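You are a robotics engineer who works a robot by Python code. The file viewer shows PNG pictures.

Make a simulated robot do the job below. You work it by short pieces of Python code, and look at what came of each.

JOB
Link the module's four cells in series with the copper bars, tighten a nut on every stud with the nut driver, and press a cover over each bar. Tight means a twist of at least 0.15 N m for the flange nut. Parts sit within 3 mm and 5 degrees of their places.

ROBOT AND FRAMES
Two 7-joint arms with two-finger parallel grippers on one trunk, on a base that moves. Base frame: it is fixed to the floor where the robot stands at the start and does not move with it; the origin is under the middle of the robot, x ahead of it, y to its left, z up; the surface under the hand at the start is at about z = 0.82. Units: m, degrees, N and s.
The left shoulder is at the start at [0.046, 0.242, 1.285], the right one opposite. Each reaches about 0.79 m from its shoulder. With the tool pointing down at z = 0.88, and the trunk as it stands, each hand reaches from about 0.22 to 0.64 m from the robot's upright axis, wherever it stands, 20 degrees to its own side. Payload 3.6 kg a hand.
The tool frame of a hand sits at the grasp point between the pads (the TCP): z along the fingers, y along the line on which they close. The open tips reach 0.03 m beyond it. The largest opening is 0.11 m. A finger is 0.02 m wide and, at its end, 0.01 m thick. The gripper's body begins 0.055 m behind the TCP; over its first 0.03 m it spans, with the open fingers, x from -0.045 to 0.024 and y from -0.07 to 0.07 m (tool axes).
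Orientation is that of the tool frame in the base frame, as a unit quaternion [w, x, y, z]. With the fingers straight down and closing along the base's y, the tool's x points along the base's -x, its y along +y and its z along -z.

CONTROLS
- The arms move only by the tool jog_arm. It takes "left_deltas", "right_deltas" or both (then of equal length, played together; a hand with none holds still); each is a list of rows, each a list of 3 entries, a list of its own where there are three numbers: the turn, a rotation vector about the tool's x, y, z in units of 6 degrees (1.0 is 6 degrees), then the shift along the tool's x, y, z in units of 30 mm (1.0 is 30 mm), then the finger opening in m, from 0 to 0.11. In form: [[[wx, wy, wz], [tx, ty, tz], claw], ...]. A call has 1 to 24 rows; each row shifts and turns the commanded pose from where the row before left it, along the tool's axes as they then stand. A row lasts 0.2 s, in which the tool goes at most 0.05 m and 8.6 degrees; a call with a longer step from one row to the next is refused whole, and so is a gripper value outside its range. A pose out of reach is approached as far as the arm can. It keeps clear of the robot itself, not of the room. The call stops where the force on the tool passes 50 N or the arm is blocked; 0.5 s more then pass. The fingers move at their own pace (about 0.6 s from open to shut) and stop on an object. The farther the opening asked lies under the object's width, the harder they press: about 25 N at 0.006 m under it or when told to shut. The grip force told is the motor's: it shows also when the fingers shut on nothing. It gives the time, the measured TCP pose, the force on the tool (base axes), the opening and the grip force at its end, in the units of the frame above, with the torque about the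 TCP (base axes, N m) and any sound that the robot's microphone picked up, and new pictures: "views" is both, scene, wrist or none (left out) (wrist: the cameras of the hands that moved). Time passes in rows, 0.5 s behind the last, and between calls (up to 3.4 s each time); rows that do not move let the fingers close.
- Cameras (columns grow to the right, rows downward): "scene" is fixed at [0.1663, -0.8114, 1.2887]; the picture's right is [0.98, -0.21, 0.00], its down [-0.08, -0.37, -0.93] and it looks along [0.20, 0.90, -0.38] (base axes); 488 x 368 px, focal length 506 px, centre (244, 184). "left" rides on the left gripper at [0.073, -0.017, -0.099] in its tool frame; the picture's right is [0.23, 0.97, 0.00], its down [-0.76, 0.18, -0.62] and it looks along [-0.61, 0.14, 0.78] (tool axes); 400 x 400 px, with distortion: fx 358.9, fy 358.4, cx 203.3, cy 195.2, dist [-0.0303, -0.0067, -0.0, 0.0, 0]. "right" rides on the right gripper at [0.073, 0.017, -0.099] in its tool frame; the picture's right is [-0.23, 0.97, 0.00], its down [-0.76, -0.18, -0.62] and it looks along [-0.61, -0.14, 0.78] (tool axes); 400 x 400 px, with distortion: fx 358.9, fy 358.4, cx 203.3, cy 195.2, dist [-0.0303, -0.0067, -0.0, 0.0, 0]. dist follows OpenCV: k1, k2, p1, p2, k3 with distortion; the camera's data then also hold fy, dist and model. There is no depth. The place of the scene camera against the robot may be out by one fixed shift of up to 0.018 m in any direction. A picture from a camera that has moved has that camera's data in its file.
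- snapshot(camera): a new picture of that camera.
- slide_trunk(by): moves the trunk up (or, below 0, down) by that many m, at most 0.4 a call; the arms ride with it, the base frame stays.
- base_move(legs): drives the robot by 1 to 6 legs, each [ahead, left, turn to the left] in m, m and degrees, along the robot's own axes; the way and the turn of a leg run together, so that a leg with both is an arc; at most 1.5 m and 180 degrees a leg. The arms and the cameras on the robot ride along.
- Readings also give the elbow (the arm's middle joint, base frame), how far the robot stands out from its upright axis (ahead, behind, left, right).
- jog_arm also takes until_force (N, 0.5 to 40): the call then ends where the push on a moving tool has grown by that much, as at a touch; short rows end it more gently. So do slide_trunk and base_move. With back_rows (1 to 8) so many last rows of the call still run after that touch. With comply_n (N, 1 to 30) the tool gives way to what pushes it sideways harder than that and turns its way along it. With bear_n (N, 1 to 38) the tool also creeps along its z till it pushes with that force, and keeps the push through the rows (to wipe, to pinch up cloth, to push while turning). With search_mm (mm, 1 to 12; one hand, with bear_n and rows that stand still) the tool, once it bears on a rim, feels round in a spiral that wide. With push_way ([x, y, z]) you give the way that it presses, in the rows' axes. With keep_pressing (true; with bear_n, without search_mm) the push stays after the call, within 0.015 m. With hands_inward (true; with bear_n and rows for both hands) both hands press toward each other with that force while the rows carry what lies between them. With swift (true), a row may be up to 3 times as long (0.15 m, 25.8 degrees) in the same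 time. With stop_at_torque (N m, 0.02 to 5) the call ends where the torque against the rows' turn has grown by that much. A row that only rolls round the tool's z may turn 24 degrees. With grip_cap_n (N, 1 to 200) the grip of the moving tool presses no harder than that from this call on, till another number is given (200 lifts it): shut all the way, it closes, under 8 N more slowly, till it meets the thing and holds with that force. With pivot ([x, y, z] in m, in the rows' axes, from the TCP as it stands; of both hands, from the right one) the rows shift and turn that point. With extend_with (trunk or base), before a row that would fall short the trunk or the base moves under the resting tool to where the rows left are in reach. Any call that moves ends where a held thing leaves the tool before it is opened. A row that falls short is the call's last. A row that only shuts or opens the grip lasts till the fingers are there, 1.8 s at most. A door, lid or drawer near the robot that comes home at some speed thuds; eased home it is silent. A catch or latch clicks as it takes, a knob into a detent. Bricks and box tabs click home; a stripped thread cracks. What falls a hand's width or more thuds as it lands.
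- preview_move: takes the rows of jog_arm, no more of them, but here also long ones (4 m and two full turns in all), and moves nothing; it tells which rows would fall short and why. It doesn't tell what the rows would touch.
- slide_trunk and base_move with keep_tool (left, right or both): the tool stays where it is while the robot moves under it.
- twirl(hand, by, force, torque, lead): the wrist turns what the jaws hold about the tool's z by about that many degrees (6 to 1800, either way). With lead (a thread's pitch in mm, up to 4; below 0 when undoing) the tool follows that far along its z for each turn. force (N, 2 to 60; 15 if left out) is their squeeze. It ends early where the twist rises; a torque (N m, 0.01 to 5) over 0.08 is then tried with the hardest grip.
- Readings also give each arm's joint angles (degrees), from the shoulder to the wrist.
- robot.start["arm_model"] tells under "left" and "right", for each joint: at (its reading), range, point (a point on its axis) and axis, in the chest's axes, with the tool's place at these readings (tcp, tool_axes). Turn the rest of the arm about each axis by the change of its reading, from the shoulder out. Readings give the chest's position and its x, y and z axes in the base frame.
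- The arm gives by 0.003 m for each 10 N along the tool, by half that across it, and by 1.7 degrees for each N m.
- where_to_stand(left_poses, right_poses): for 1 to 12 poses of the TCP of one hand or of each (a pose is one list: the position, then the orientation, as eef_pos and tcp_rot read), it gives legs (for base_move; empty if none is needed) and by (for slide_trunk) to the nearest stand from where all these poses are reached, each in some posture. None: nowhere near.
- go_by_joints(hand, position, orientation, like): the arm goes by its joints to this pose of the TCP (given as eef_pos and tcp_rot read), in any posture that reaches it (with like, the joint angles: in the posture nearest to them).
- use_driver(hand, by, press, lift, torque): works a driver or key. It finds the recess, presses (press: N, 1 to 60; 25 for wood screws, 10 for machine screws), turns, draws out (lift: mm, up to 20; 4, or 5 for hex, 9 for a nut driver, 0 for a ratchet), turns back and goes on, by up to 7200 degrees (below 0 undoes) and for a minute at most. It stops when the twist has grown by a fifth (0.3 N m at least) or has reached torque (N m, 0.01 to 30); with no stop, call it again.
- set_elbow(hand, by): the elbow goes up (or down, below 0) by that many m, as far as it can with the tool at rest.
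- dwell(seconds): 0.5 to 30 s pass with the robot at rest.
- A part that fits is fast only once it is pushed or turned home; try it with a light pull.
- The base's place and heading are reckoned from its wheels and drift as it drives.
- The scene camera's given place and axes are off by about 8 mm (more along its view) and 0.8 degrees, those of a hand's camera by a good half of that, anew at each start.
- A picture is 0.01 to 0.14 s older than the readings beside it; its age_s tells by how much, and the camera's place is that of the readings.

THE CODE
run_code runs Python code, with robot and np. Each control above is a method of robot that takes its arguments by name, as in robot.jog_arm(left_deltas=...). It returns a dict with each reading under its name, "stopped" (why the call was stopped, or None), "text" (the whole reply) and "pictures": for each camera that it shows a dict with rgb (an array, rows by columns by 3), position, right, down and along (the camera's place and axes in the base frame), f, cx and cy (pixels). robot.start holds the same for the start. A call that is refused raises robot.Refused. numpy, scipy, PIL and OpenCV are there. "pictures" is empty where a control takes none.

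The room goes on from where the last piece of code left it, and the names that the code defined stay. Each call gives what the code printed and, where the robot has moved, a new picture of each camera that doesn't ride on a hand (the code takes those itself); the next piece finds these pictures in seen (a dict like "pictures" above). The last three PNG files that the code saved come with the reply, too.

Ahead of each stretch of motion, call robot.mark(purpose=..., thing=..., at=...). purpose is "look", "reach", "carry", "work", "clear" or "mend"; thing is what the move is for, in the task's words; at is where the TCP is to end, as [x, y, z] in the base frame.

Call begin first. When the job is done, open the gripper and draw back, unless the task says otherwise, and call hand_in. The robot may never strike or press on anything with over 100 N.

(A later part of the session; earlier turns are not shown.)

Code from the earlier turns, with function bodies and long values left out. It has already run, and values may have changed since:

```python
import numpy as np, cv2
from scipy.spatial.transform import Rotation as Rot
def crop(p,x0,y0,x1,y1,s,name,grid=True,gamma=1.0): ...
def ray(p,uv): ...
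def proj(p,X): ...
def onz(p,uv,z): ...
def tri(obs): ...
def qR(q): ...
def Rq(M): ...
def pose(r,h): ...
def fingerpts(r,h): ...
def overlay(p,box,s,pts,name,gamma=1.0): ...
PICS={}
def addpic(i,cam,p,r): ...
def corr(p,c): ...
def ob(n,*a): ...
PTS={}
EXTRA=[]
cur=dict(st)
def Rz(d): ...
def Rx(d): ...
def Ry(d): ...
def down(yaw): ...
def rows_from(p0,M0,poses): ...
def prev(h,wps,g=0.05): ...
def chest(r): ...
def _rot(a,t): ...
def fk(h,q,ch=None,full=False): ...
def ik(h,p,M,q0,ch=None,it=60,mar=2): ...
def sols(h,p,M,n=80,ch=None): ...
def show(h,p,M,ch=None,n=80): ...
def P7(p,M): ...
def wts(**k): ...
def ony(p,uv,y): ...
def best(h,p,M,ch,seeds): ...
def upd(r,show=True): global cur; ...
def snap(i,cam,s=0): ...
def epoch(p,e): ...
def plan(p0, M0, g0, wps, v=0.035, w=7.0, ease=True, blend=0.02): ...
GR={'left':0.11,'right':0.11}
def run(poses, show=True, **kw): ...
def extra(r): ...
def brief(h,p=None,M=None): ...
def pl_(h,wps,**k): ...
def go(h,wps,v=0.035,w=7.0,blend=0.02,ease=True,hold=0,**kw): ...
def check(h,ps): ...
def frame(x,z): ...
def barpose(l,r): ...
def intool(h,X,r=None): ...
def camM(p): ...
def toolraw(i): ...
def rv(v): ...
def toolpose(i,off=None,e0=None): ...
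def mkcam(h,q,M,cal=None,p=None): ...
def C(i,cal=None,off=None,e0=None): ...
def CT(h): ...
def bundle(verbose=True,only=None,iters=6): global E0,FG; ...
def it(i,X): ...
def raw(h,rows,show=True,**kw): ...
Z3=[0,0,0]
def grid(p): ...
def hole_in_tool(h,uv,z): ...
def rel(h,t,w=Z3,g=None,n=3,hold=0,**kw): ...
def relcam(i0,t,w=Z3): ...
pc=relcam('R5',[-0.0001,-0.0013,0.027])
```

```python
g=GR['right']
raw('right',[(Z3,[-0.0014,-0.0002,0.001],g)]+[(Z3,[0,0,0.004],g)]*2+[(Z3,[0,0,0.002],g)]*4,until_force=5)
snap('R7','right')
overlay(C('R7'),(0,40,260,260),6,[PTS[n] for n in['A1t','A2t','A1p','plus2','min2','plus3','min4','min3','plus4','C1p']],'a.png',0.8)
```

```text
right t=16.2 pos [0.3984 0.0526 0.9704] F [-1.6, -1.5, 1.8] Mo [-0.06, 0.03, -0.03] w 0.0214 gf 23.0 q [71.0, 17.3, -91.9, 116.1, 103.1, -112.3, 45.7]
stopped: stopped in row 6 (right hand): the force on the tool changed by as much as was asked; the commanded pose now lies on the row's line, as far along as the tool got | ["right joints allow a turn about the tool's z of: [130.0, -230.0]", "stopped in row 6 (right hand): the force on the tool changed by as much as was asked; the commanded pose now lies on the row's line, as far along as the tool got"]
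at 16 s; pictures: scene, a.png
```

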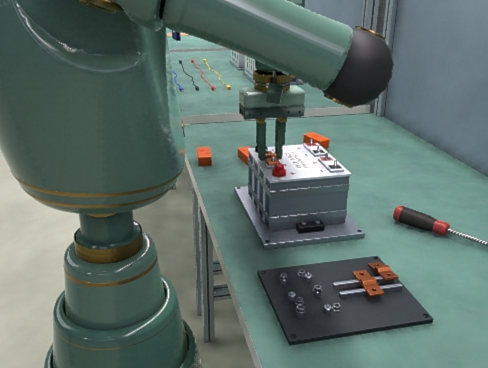

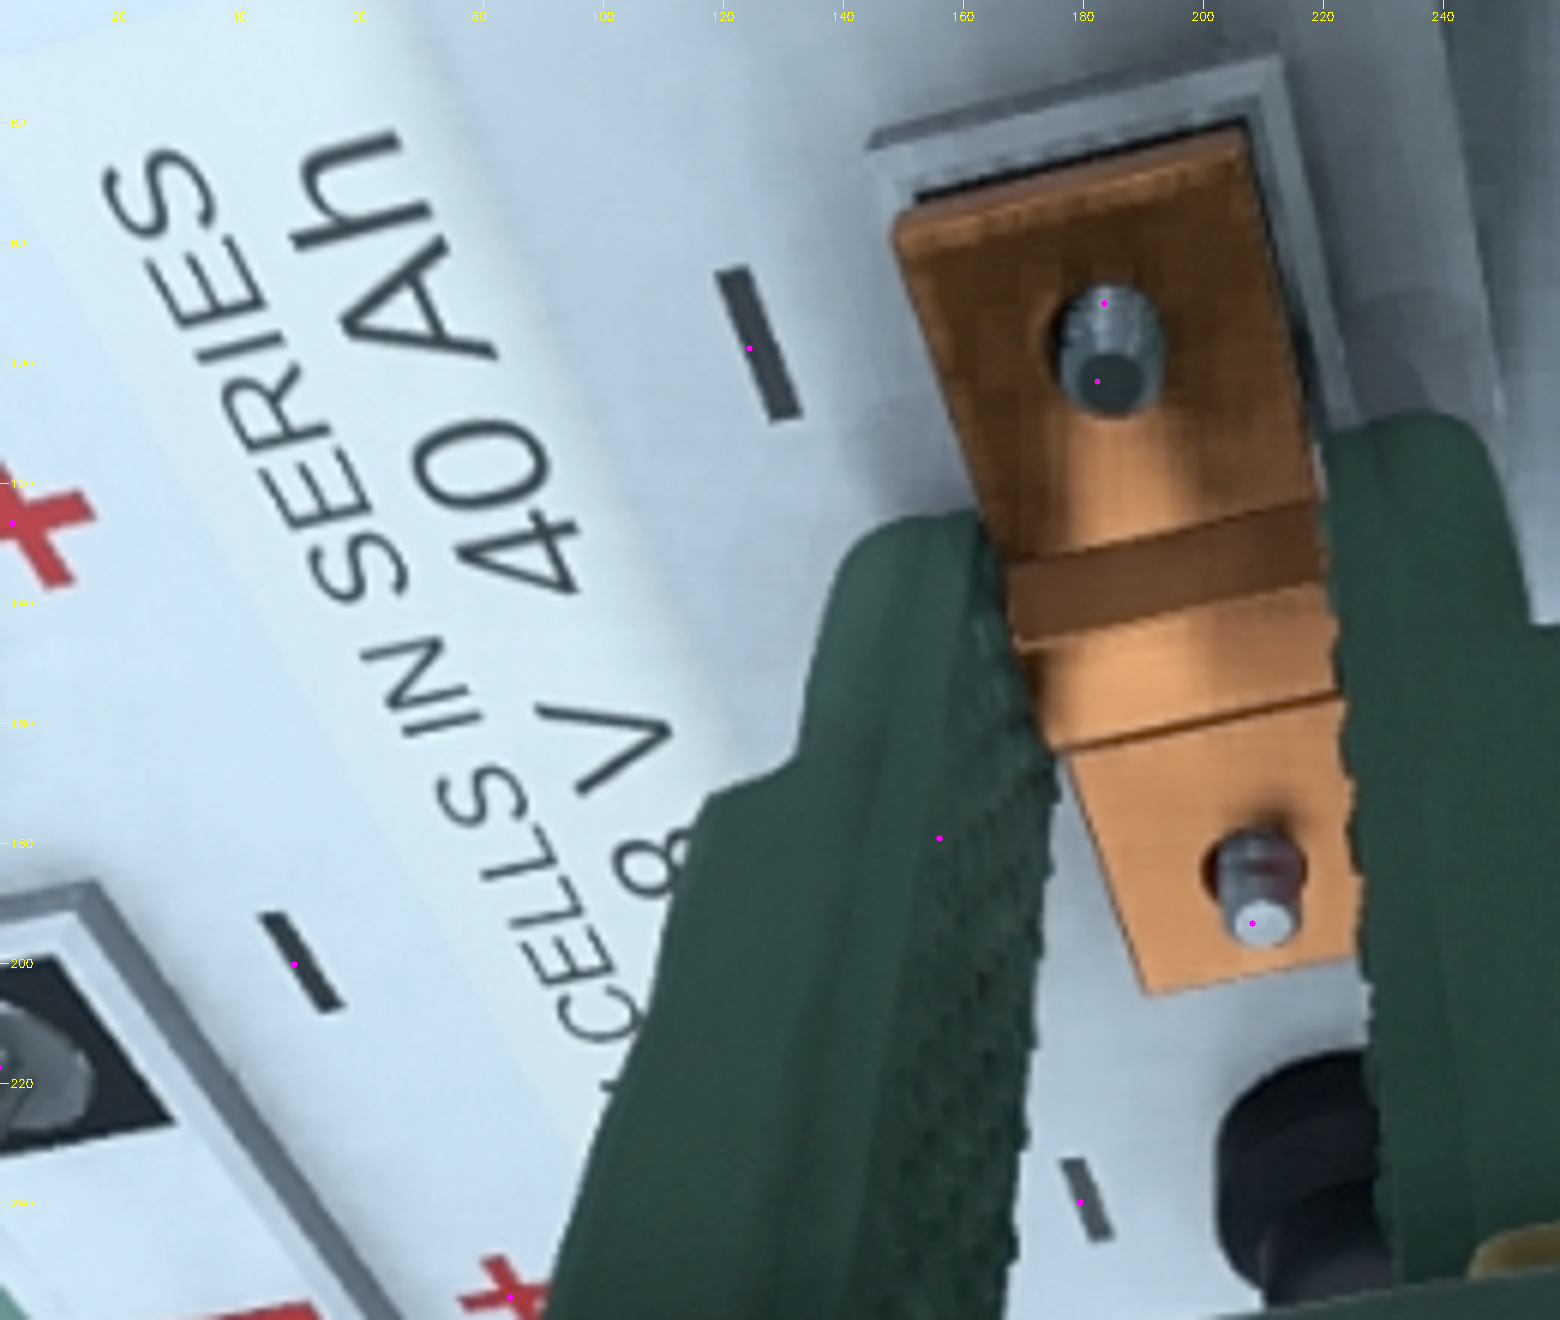

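```python
for n,uv in {'plus2':(4,126.7),'min3':(49.7,199.7),'min2':(125.9,96.8),'min4':(180.6,239.4),'plus4':(85,255.3),'A1t':(184.7,103.4),'A2t':(209.6,193.4)}.items(): ob(n,'R7',uv)
bundle(only=['A','B1','C2','b2','b3'])
print(toolpose('R7')[0],it('R7',PTS['A1p']))
def setpose(i):
    h=PICS[i][0]; q,M=toolpose(i); cur[h+'_eef_pos']=q.tolist(); cur[h+'_tcp_rot']=Rq(M)
setpose('R7'); q,M=pose(cur,'right')
c,Mb,nb=barpose(PTS['b2l'],PTS['b2r']); Mb=frame(Mb[:,0],[0,0,-1]); hov=c+[0,0,0.026+0.018]
robot.mark(purpose='clear',thing='copper bar',at=(q+[0,0,0.04]).tolist())
GR['right']=0.029
ps=[(q,M,0.029)]*2+plan(q,M,0.029,[(q+[0,0,0.045],M,0.029)],v=0.02)
run({'right':ps},False)
robot.mark(purpose='reach',thing='copper bar',at=(c+[0,0,0.026]).tolist())
go('right',[((0.43,-0.10,1.015),Mb,0.029),(hov+[0,0,0.06],Mb,0.029),(hov,Mb,0.029)],v=0.035,blend=0.03)
snap('R8','right')
overlay(C('R8'),(0,0,400,260),4,[PTS[n] for n in['b2l','b2r','b3l','b3r','ts_fl','n5','n6','n4','p6']],'a.png',0.8)
```

```text
scene [-16.1413   8.6277   2.5389] [-1.5171  0.693  -0.1574] sd [1.6 1.4 2. ]
left [-0.4041 -5.5103  0.0202] [-0.2823 -0.2521 -0.5725] sd [0.6 0.5 0.8]
right [ 1.6289  0.5421 -0.0404] [-0.3077  0.3843 -0.0315] sd [0.4 0.4 0.7]
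FG [0.0097 0.03   0.0009] E0 [ 0.0017 -0.0011  0.0009] cost 39.3 finger res 1.1
big: []
off {'R3': [-0.0, 0.1, 0.1], 'R5': [-0.3, 0.7, 0.0], 'R6': [-0.8, -0.5, -0.5], 'R7': [0.4, -0.2, 0.2]}
b2r [ 0.4776 -0.2496  0.84  ] [0.6 0.4 1.3]
b2l [ 0.4776 -0.2076  0.84  ] [0.5 0.4 1.2]
b3l [ 0.5177 -0.1785  0.8329] [0.7 0.6 1.3]
b3r [ 0.5168 -0.2197  0.8411] [0.7 0.5 1.3]
B1p [ 0.5051 -0.0111  0.9395] [0.5 0.4 1. ]
C2p [0.5049 0.1151 0.9395] [0.6 0.7 1. ]
B1t [ 0.5051 -0.0111  0.9511] [0.5 0.5 1. ]
C2t [0.5049 0.1151 0.9511] [0.6 0.7 1. ]
A1p [0.3989 0.0308 0.9395] [0.3 0.5 1. ]
A2p [0.3988 0.0729 0.9395] [0.4 0.6 1. ]
A1t [0.3989 0.0309 0.9511] [0.3 0.5 1. ]
A2t [0.3988 0.0729 0.9511] [0.4 0.6 1. ]
[0.3994 0.0514 0.9714] [0.0205 0.0005 0.032 ]
right t=21.2 pos [ 0.4773 -0.2299  0.883 ] F [0.0, -0.3, 0.3] Mo [-0.02, 0.02, -0.04] w 0.0295 gf 0.0 q [52.4, 58.3, -77.5, 106.6, 88.0, -87.9, -14.4] err mm [-0.3 -1.3 -1. ] deg [-0.08 -0.08  0.01]
stopped: None | ["right joints allow a turn about the tool's z of: [180.0, -150.0]"]
at 21 s; pictures: scene, a.png
```

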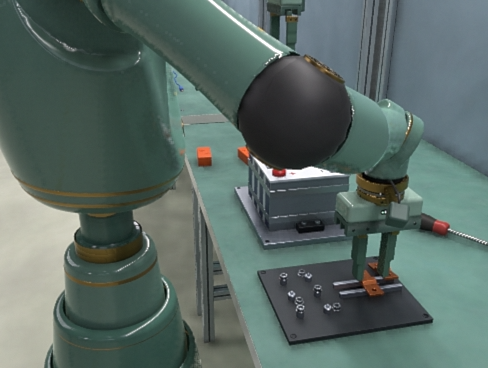

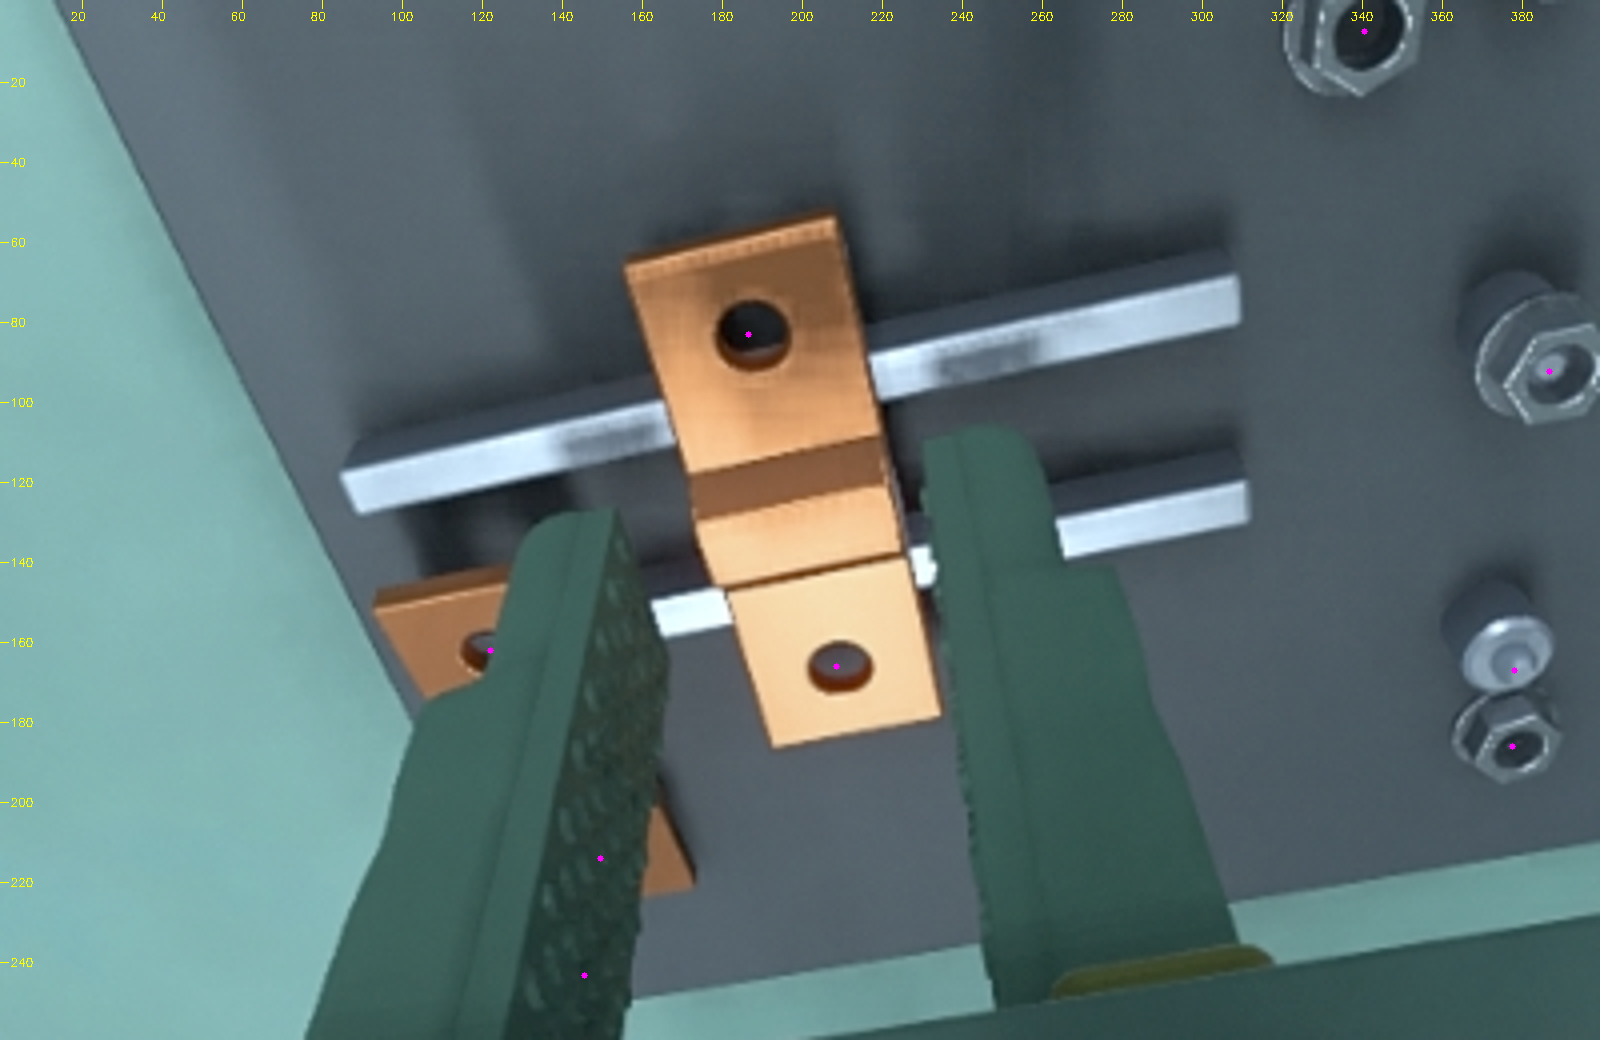

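```python
for n,uv in {'b2r':(187.7,83.3),'b2l':(209.6,166.2),'n4':(342,7),'n5':(389,93),'n6':(378.3,186.3),'p6':(379.3,167.5)}.items(): ob(n,'R8',uv)
bundle(only=['b2','b3','n'])
a,b=it('R8',PTS['b2r']),it('R8',PTS['b2l']); print(a,b,it('R8',PTS['b3r']))
m=(a+b)/2; yaw=np.degrees(np.arctan2(a[1]-b[1],a[0]-b[0])); print(m,yaw)
rel('right',m-[0,0,0.0265],[0,0,yaw],n=4)
raw('right',[(Z3,Z3,0.012)]*2)
snap('R9','right')
crop(PICS['R9'][1],100,40,300,240,5,'a.png',gamma=0.8)
crop(snap('S2','scene'),235,125,355,190,10,'b.png')
```

```text
scene [-16.0154   8.5908   3.0395] [-1.5108  0.6876 -0.1431] sd [1.6 1.4 1.7]
left [-0.2768 -5.4432 -0.0122] [-0.2578 -0.2966 -0.572 ] sd [0.6 0.5 0.7]
right [ 1.6903  0.5635 -0.0821] [-0.2984  0.3604 -0.0228] sd [0.4 0.4 0.7]
FG [0.0097 0.03   0.0009] E0 [ 0.0018 -0.001   0.0009] cost 40.2 finger res 1.1
big: []
off {'R8': [0.3, 0.0, -0.1], 'R5': [-0.3, 0.7, -0.0], 'R6': [-0.8, -0.5, -0.5], 'R7': [0.4, -0.2, 0.2]}
b2r [ 0.4774 -0.2496  0.8403] [0.4 0.4 1. ]
b2l [ 0.4774 -0.2076  0.8403] [0.4 0.4 1. ]
b3l [ 0.5175 -0.1787  0.8332] [0.6 0.5 1.1]
b3r [ 0.5165 -0.2198  0.8414] [0.6 0.5 1.2]
n1 [ 0.3574 -0.2686  0.8433] [0.7 0.8 1.5]
n2 [ 0.3661 -0.2383  0.833 ] [0.7 0.9 1.6]
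n3 [ 0.3573 -0.1887  0.8433] [0.4 0.5 1.1]
n4 [ 0.4137 -0.2632  0.8334] [0.4 0.4 1. ]
n5 [ 0.3974 -0.2286  0.843 ] [0.4 0.4 1. ]
n6 [ 0.3935 -0.1698  0.8326] [0.3 0.5 1. ]
[0.0188 0.0006 0.0431] [-0.0232  0.0007  0.0431] [-0.011  -0.0385  0.042 ]
[-0.0022  0.0006  0.0431] -0.028930603345403916
right t=22.4 pos [ 0.4768 -0.2262  0.8671] F [-0.1, 1.0, -0.3] Mo [-0.02, -0.03, 0.0] w 0.0295 gf 0.1 q [50.9, 56.9, -77.8, 104.5, 85.9, -86.1, -15.2]
stopped: None | ["right joints allow a turn about the tool's z of: [180.0, -150.0]"]
right t=23.2 pos [ 0.4774 -0.2274  0.8666] F [-1.3, 0.1, 0.7] Mo [-0.01, -0.01, -0.03] w 0.0213 gf 22.2 q [50.9, 56.9, -77.8, 104.7, 85.9, -86.1, -15.0]
stopped: None | ["right joints allow a turn about the tool's z of: [180.0, -150.0]"]
at 23 s; pictures: scene, a.png, b.png
```

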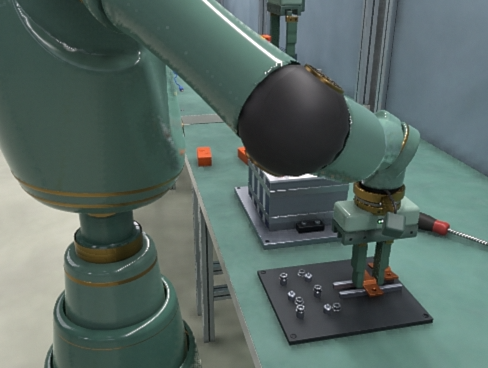

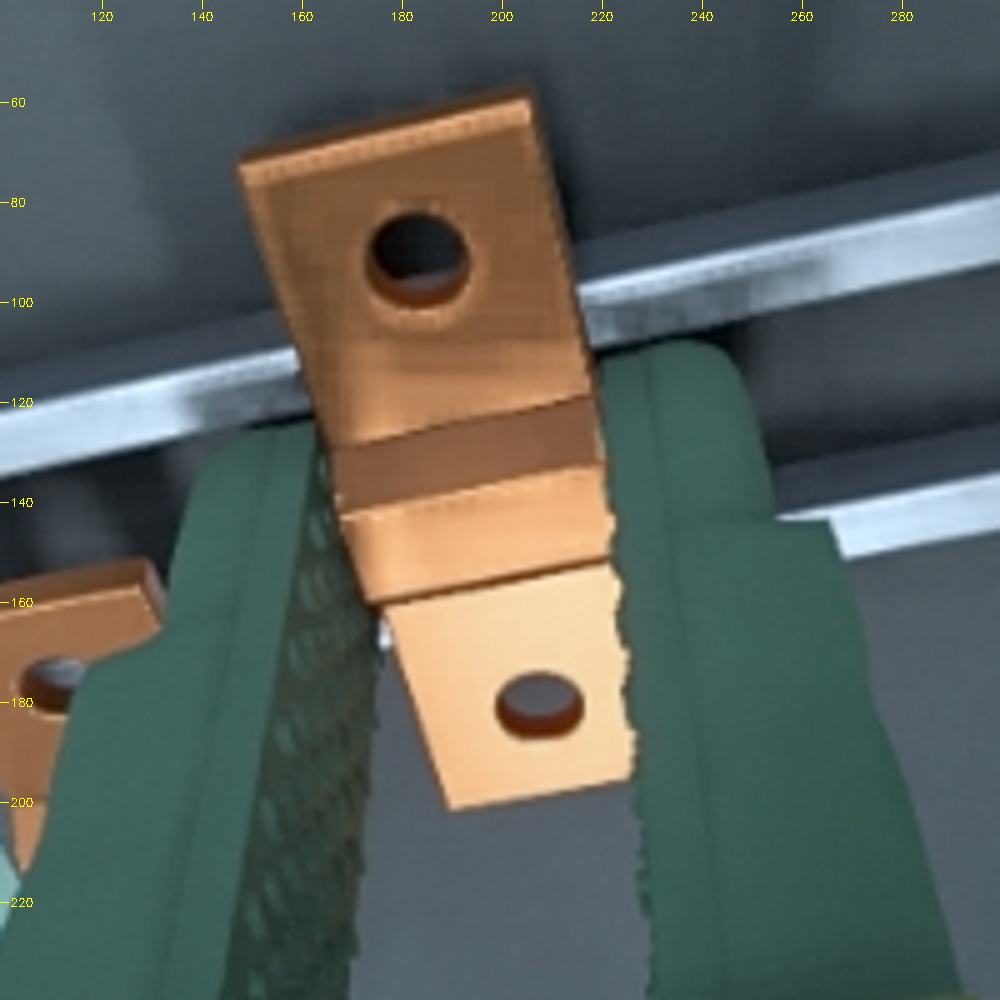

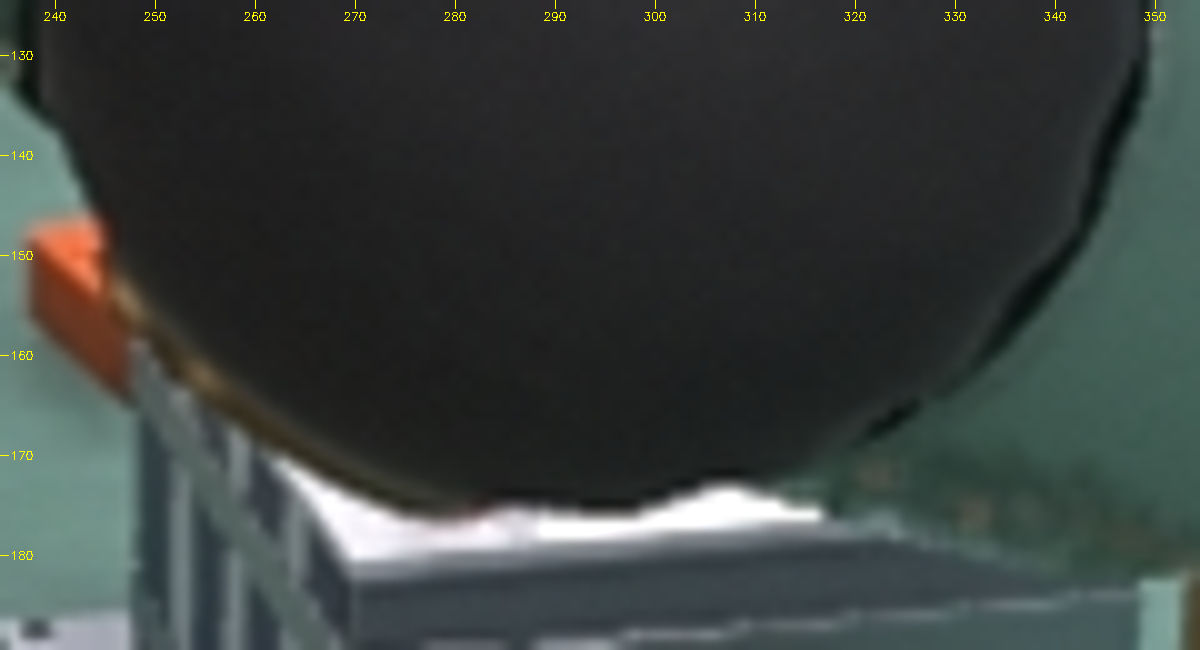

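```python
def barin(uv1,uv2):
    zs=np.linspace(0.02,0.033,131); L_=[np.linalg.norm(hole_in_tool('right',uv1,z)-hole_in_tool('right',uv2,z)) for z in zs]
    z=np.interp(0.042,L_,zs); return hole_in_tool('right',uv1,z),hole_in_tool('right',uv2,z)
a,b=barin((183.2,91.7),(207.6,180.7)); print(a,b)
a,b=[hole_in_tool('right',uv,0.0265) for uv in((183.2,91.7),(207.6,180.7))]; print(a,b); HB=(a,b)
setpose('R9'); q,M=pose(cur,'right')
Mt=down(90.1); mid=(PTS['C1t']+PTS['C2t'])/2
tgt=mid-Mt@((a+b)/2)+[0,0,0.003+0.008]
robot.mark(purpose='carry',thing='copper bar',at=(tgt-[0,0,0.02]).tolist())
go('right',[(q+[0,0,0.04],M,0.012),((0.485,-0.15,1.0),Mt,0.012),((0.50,-0.03,1.02),Mt,0.012),(tgt+[0,0,0.03],Mt,0.012),(tgt,Mt,0.012)],v=0.035,blend=0.02)
snap('R10','right')
LM=['A1t','A2t','B1t','B2t','C1t','C2t','plus1','plus2','min1','min2','plus3','min4','min3','plus4']
overlay(C('R10'),(100,0,400,260),5,[PTS[n] for n in LM],'a.png',0.9)
```

```text
[0.022  0.0002 0.0274] [-0.02    0.0002  0.0274]
[0.0223 0.0003 0.0265] [-0.0194  0.0003  0.0265]
right t=26.7 pos [0.5031 0.0979 0.9908] F [0.6, -0.9, -1.4] Mo [0.01, 0.0, 0.03] w 0.0214 gf 22.5 q [74.9, 7.7, -86.3, 89.9, 106.7, -110.6, 27.4] err mm [-2.   2.6  2.1] deg [ 0.08  0.08 -0.1 ]
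stopped: None | ["right joints allow a turn about the tool's z of: [150.0, -210.0]"]
at 27 s; pictures: scene, a.png
```

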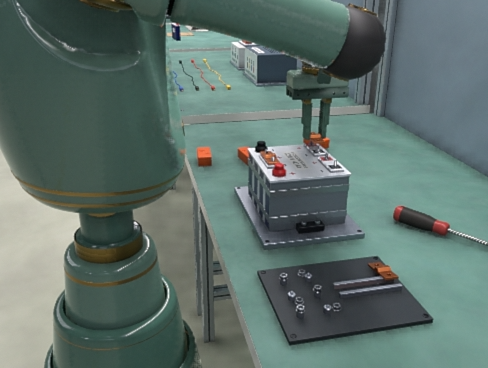

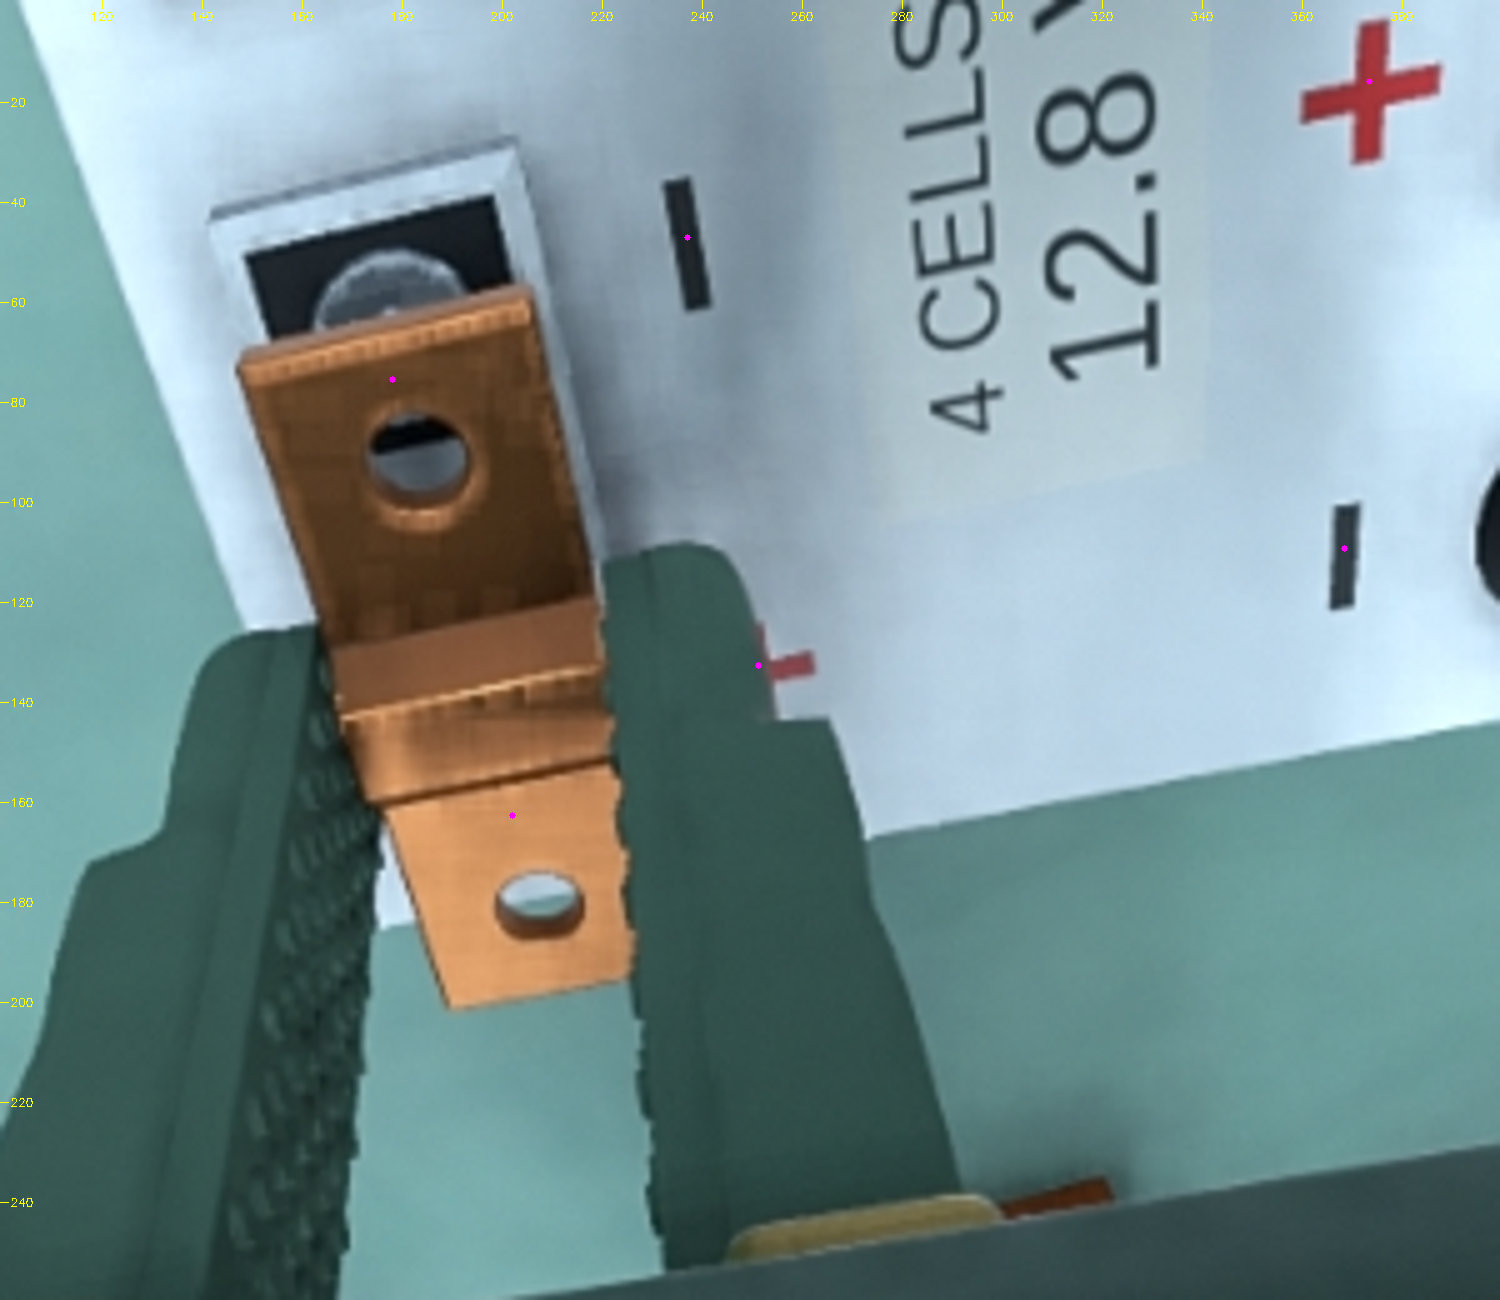

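```python
from scipy import ndimage as ndi
def rect(c_,center,half,res=0.0001):
    n=int(2*half/res)+1; g=np.linspace(-half,half,n); X,Y=np.meshgrid(g,g,indexing='ij')
    P3=np.stack([X,Y,0*X],-1)+center; uv=proj(c_,P3.reshape(-1,3)).reshape(n,n,2).astype(np.float32)
    return cv2.remap(c_['rgb'],uv[...,0],uv[...,1],cv2.INTER_LINEAR,borderValue=0),g
MARKS=['plus1','plus2','plus3','plus4','min1','min2','min3','min4']
def marks(i,add=True,verbose=True):
    c_=C(i);out={}
    for n in MARKS:
        uv=proj(c_,PTS[n])
        if not(3<uv[0]<397 and 3<uv[1]<397) or (PTS[n]-c_['position'])@c_['along']<0: continue
        im,g=rect(c_,PTS[n],0.011); G=im[...,1].astype(float)
        bg=np.percentile(G,70); lab,k=ndi.label(G<0.66*bg)
        for j in range(1,k+1):
            m=lab==j; xs,ys=np.nonzero(m)
            if len(xs)<800 or xs.min()==0 or ys.min()==0 or xs.max()==len(g)-1 or ys.max()==len(g)-1: continue
            sx,sy=np.ptp(xs)*0.1,np.ptp(ys)*0.1
            ok=(9.5<sy<13.5) and ((9.5<sx<13.5) if n[0]=='p' else (1.3<sx<3.6))
            if ok:
                X=PTS[n]+[np.interp(xs.mean(),range(len(g)),g),np.interp(ys.mean(),range(len(g)),g),0]
                out[n]=proj(c_,X)
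                if add: ob(n,i,out[n])
    if verbose: print(i,{n:np.round(v,1).tolist() for n,v in out.items()})
    return out
for i in['R5','R6','R7','R10','L0','L1']: marks(i)
ob('C1sq1','R10',(148.4,50.7),'R5',(1.5,163),'L1',(238.5,70));ob('C1sq2','R10',(198.3,38.5),'R5',(34.5,155.7),'L1',(246.3,44.3))
bundle(only=['A','B1','C'])
print(toolpose('R10')[0],tgt,it('R10',PTS['C1t']),it('R10',PTS['C2t']))
```

```text
R5 {'plus2': [32.4, 91.4], 'min2': [135.9, 65.9], 'min3': [68.8, 158.5], 'min4': [180.8, 195.9]}
R6 {'plus2': [13.4, 117.9], 'min2': [130.1, 90.3], 'min3': [56.8, 189.0], 'min4': [181.1, 227.7]}
R7 {'min2': [126.1, 97.1], 'min3': [49.8, 200.1], 'min4': [180.8, 239.6]}
R10 {'plus3': [373.4, 18.1], 'min3': [237.1, 48.8], 'min4': [368.4, 111.0]}
L0 {}
L1 {'plus2': [209.7, 11.5], 'min3': [263.1, 25.8]}
scene [-16.1079   8.6379   2.6881] [-1.5097  0.6893 -0.1493] sd [1.5 1.3 1.7]
left [-0.4077 -5.4819 -0.1388] [-0.2852 -0.2475 -0.5615] sd [0.6 0.5 0.7]
right [ 1.6155  0.4902 -0.1065] [-0.3225  0.3893 -0.0421] sd [0.4 0.4 0.7]
FG [0.0097 0.03   0.001 ] E0 [ 0.0017 -0.001   0.0008] cost 40.0 finger res 1.2
big: []
off {'R10': [-0.0, -0.4, -0.1], 'R5': [-0.3, 0.7, 0.1], 'R6': [-0.8, -0.3, -0.6], 'R7': [0.4, -0.1, 0.3]}
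B1p [ 0.5051 -0.011   0.9395] [0.4 0.4 0.9]
C1p [0.505  0.0731 0.9396] [0.4 0.5 0.9]
C2p [0.505  0.1152 0.9396] [0.4 0.6 0.9]
B1t [ 0.5051 -0.011   0.9511] [0.4 0.4 0.8]
C1t [0.5049 0.0731 0.9511] [0.4 0.5 0.8]
C2t [0.5049 0.1152 0.9511] [0.4 0.6 0.8]
A1p [0.3988 0.0309 0.9395] [0.3 0.4 0.9]
A2p [0.3988 0.073  0.9395] [0.3 0.5 0.9]
A1t [0.3988 0.031  0.9511] [0.3 0.4 0.8]
A2t [0.3988 0.0731 0.9511] [0.3 0.5 0.8]
C1sq1 [0.5155 0.0637 0.9396] [0.5 0.5 1.1]
C1sq2 [0.4947 0.0638 0.9394] [0.4 0.5 1.1]
[0.503  0.0966 0.9902] [0.5051 0.0953 0.9887] [ 0.0235 -0.0019  0.0391] [-0.0186 -0.0019  0.0392]
at 27 s; pictures: none, as the robot has not moved
```

```python
g=GR['right']
raw('right',[(Z3,[0.0009,-0.0016,0.003],g),(Z3,[0.0003,-0.0006,0.003],g)]+[(Z3,[0,0,0.004],g)]*3+[(Z3,[0,0,0.002],g)]*4,until_force=6)
snap('R11','right'); marks('R11'); bundle(False,iters=2)
print(toolpose('R11')[0],it('R11',PTS['C1p']),it('R11',PTS['C2p']))
overlay(C('R11'),(100,0,400,260),5,[PTS[n] for n in LM],'a.png',0.9)
```

```text
right t=28.7 pos [0.5053 0.0951 0.9708] F [0.1, 0.0, -0.3] Mo [0.02, 0.01, 0.01] w 0.0214 gf 22.2 q [72.7, 7.7, -86.7, 88.3, 103.7, -108.9, 25.2]
stopped: stopped in row 8 (right hand): the force on the tool changed by as much as was asked; the commanded pose now lies on the row's line, as far along as the tool got | ["right joints allow a turn about the tool's z of: [150.0, -200.0]", "stopped in row 8 (right hand): the force on the tool changed by as much as was asked; the commanded pose now lies on the row's line, as far along as the tool got"]
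R11 {'min3': [247.4, 66.1], 'min4': [388.9, 132.1]}
[0.5053 0.0949 0.9714] [0.0219 0.0003 0.0319] [-0.0201  0.0003  0.0319]
at 29 s; pictures: scene, a.png
```

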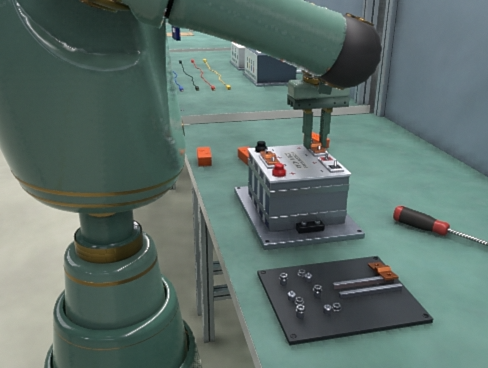

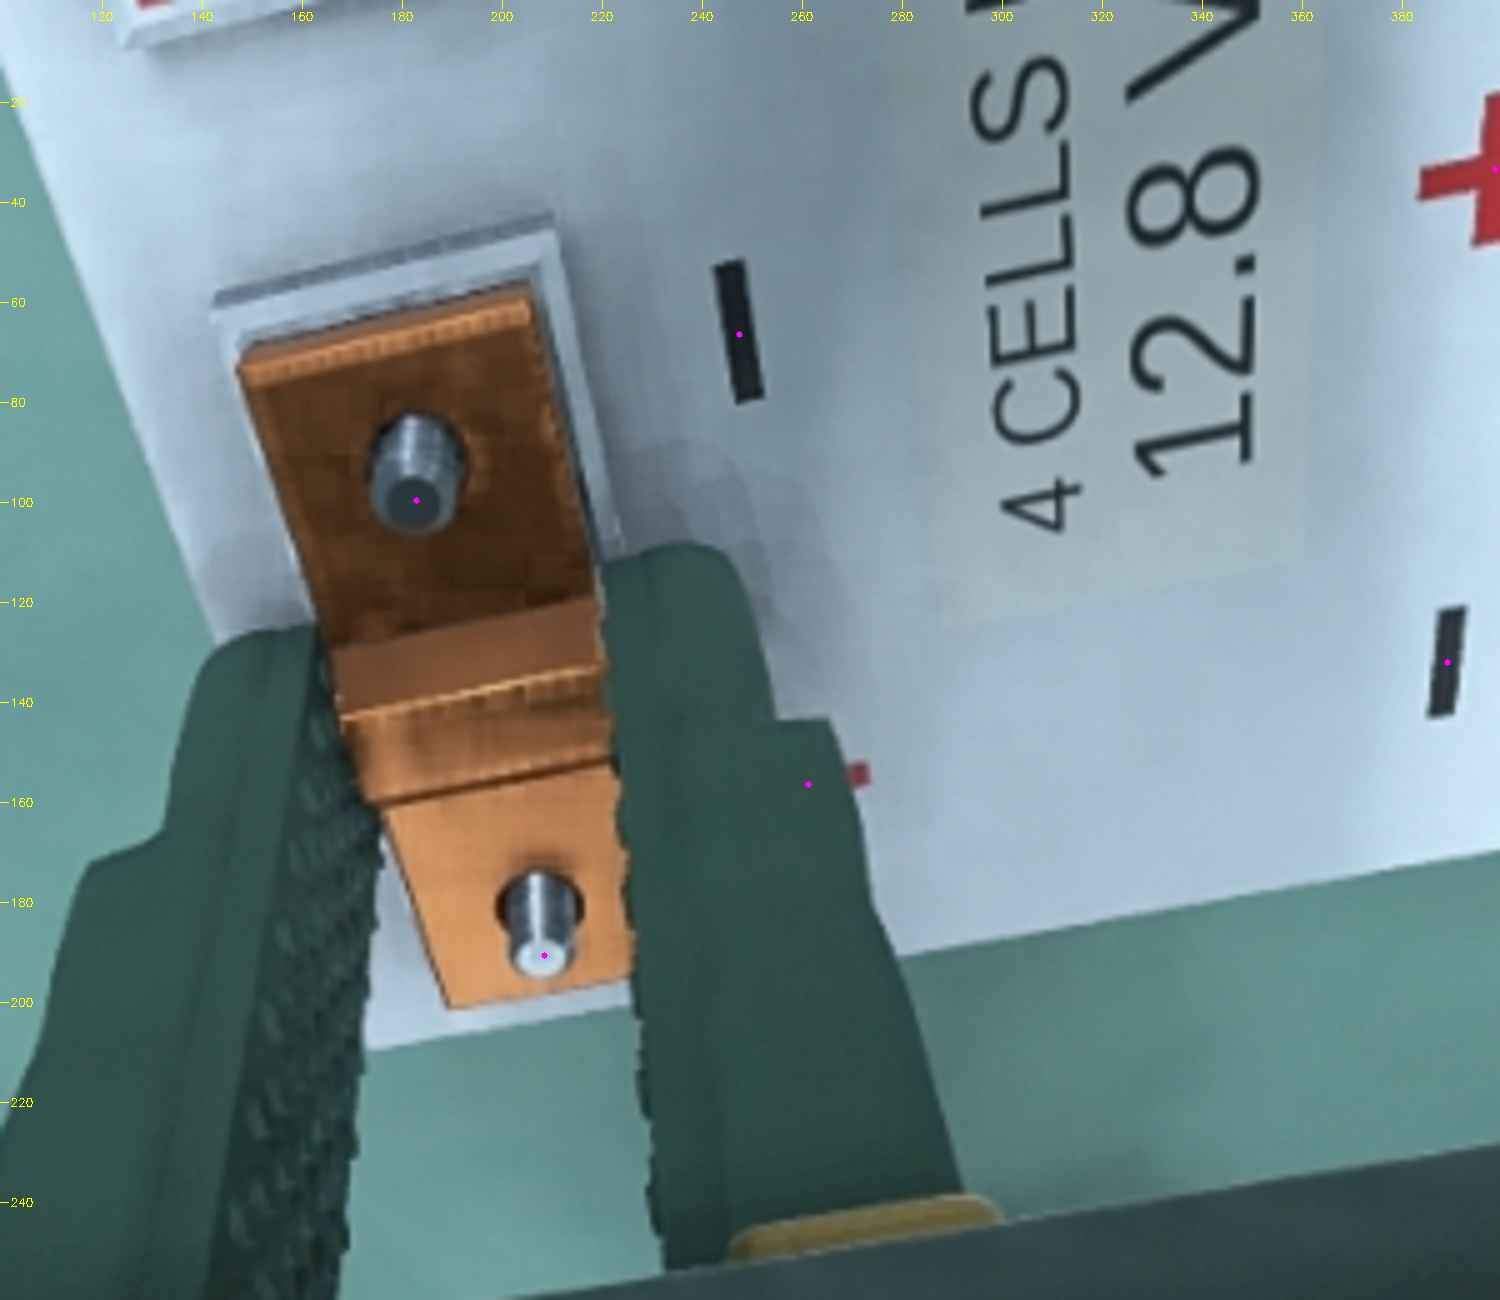

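```python
ob('C1t','R11',(182.8,100.3));ob('C2t','R11',(207.8,191))
setpose('R11'); q,M=pose(cur,'right')
c,Mb,nb=barpose(PTS['b3l'],PTS['b3r']); hov=c+nb*(0.0265+0.018)
robot.mark(purpose='clear',thing='copper bar',at=(q+[0,0,0.04]).tolist())
GR['right']=0.032
run({'right':[(q,M,0.032)]*2+plan(q,M,0.032,[(q+[0,0,0.045],M,0.032)],v=0.02)},False)
snap('R12','right')
robot.mark(purpose='reach',thing='copper bar',at=(c+nb*0.0265).tolist())
go('right',[((0.51,-0.09,1.015),Mb,0.032),(hov+nb*0.05,Mb,0.032),(hov,Mb,0.032)],v=0.035,blend=0.03)
snap('R13','right')
overlay(C('R13'),(0,0,400,260),4,[PTS[n] for n in['b3l','b3r','ts_fl','n5','n6','n4','p6']],'a.png',0.8)
marks('R12');overlay(C('R12'),(100,0,400,260),4,[PTS[n] for n in LM],'b.png',0.9)
```

```text
right t=33.4 pos [ 0.5177 -0.192   0.8794] F [0.1, -0.1, 0.7] Mo [0.02, 0.0, 0.01] w 0.0327 gf 0.0 q [61.6, 44.1, -86.3, 97.2, 89.3, -101.3, -0.1] err mm [ 0.4 -1.5 -1.4] deg [ 0.1   0.02 -0.09]
stopped: None | ["right joints allow a turn about the tool's z of: [170.0, -170.0]"]
R12 {'min3': [236.1, 32.6], 'min4': [351.8, 89.8]}
at 33 s; pictures: scene, a.png, b.png
```

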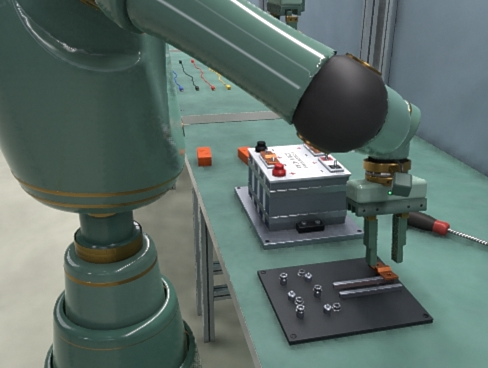

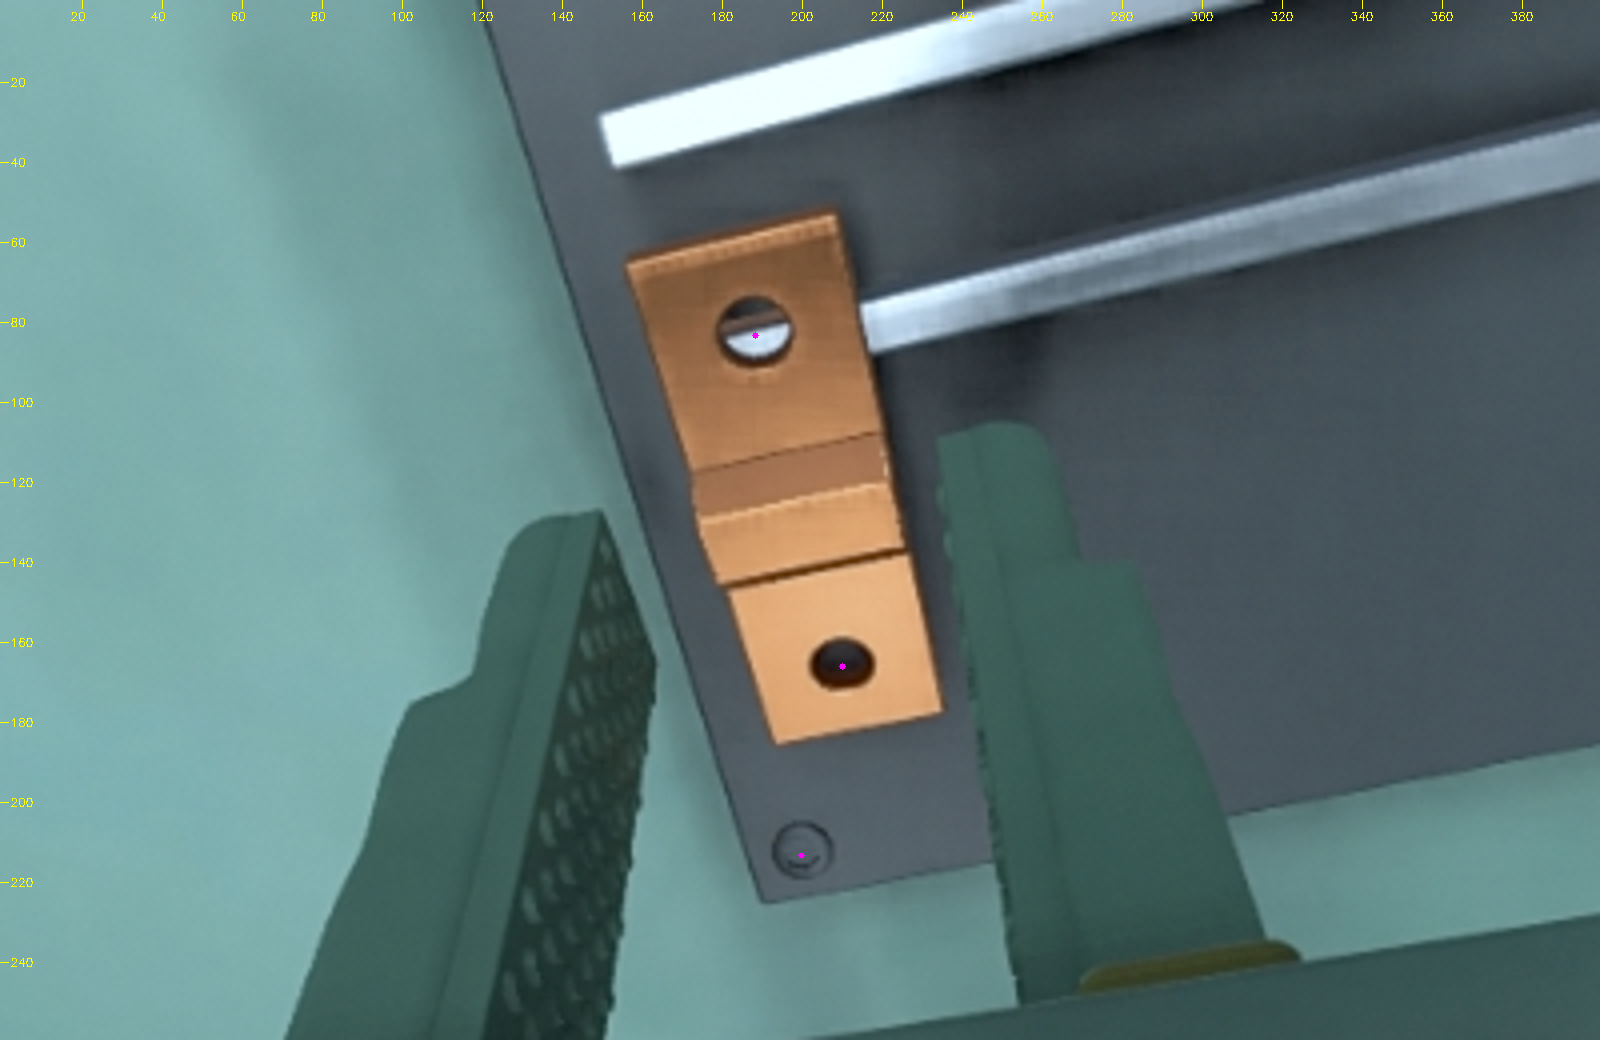

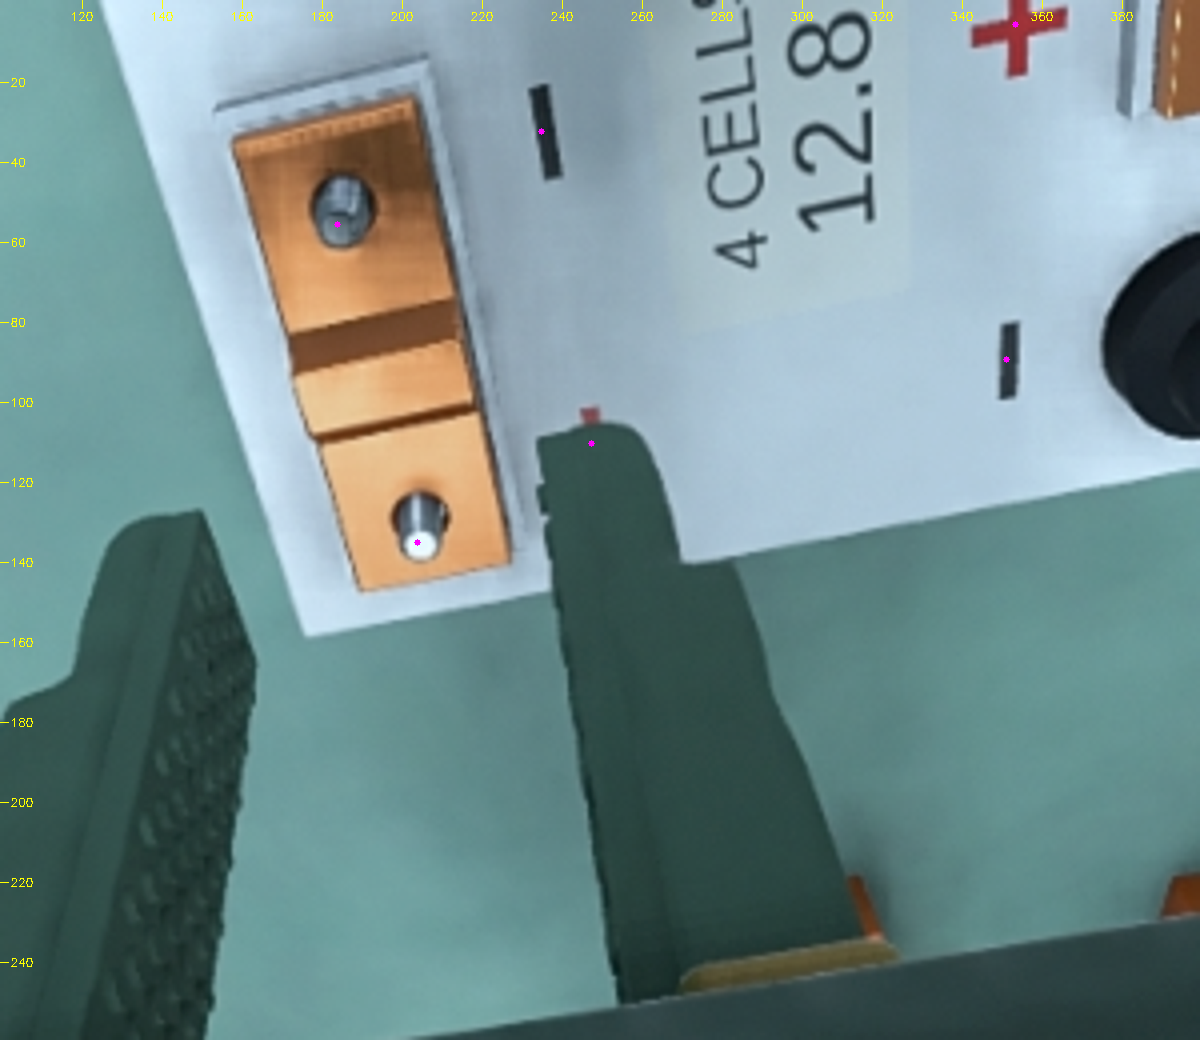

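```python
ob('C1t','R12',(184.7,56.3));ob('C2t','R12',(204.7,135.5));ob('plus3','R12',(354,6))
for n,uv in {'b3r':(188.3,82.4),'b3l':(210.1,165.4),'ts_fl':(200.2,212)}.items(): ob(n,'R13',uv)
bundle(False,iters=3)
a,b=it('R13',PTS['b3r']),it('R13',PTS['b3l']); m=(a+b)/2; yaw=np.degrees(np.arctan2(a[1]-b[1],a[0]-b[0])); print(a,b,yaw)
rel('right',m-[0.0007,0,0.027],[0,0,yaw],n=4,show=False)
raw('right',[(Z3,Z3,0.012)]*2)
snap('R14','right')
assert 0.019<cur['right_grip_width']<0.024
setpose('R14'); q,M=pose(cur,'right')
Mt=down(90.1); mid=(PTS['B1t']+PTS['B2t'])/2
tgt=mid+[0,0,0.030+0.008]
robot.mark(purpose='carry',thing='copper bar',at=(tgt-[0,0,0.02]).tolist())
go('right',[(q-M[:,2]*0.03,M,0.012),((0.512,-0.14,1.0),Mt,0.012),(tgt+[0,-0.03,0.03],Mt,0.012),(tgt+[0,0,0.02],Mt,0.012),(tgt,Mt,0.012)],v=0.032,blend=0.02)
snap('R15','right');marks('R15');bundle(False,iters=2)
overlay(C('R15'),(100,0,400,260),5,[PTS[n] for n in LM],'a.png',0.9)
print(it('R15',PTS['B1t']),it('R15',PTS['B2t']))
```

```text
[0.0191 0.001  0.0432] [-0.0229  0.001   0.0432] -0.060248976153504115
right t=35.3 pos [ 0.517  -0.1929  0.8628] F [0.9, 1.0, 0.0] Mo [-0.01, -0.01, -0.04] w 0.0217 gf 22.4 q [59.8, 43.1, -86.4, 94.8, 86.8, -98.8, -1.8]
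stopped: None | ["right joints allow a turn about the tool's z of: [170.0, -170.0]"]
right t=38.5 pos [0.5035 0.0105 0.9902] F [-0.6, 0.6, -0.3] Mo [-0.03, -0.01, 0.0] w 0.0217 gf 22.7 q [74.9, 23.0, -86.3, 102.1, 106.8, -109.3, 23.7] err mm [-1.6  0.6  1. ] deg [-0.08 -0.24  0.06]
stopped: None | ["right joints allow a turn about the tool's z of: [180.0, -200.0]"]
R15 {'plus1': [377.7, 25.0], 'plus3': [366.9, 184.7], 'min1': [242.2, 54.6], 'min2': [371.8, 116.3]}
[ 0.0208 -0.0004  0.0388] [-0.0212 -0.0005  0.0388]
at 39 s; pictures: scene, a.png
```

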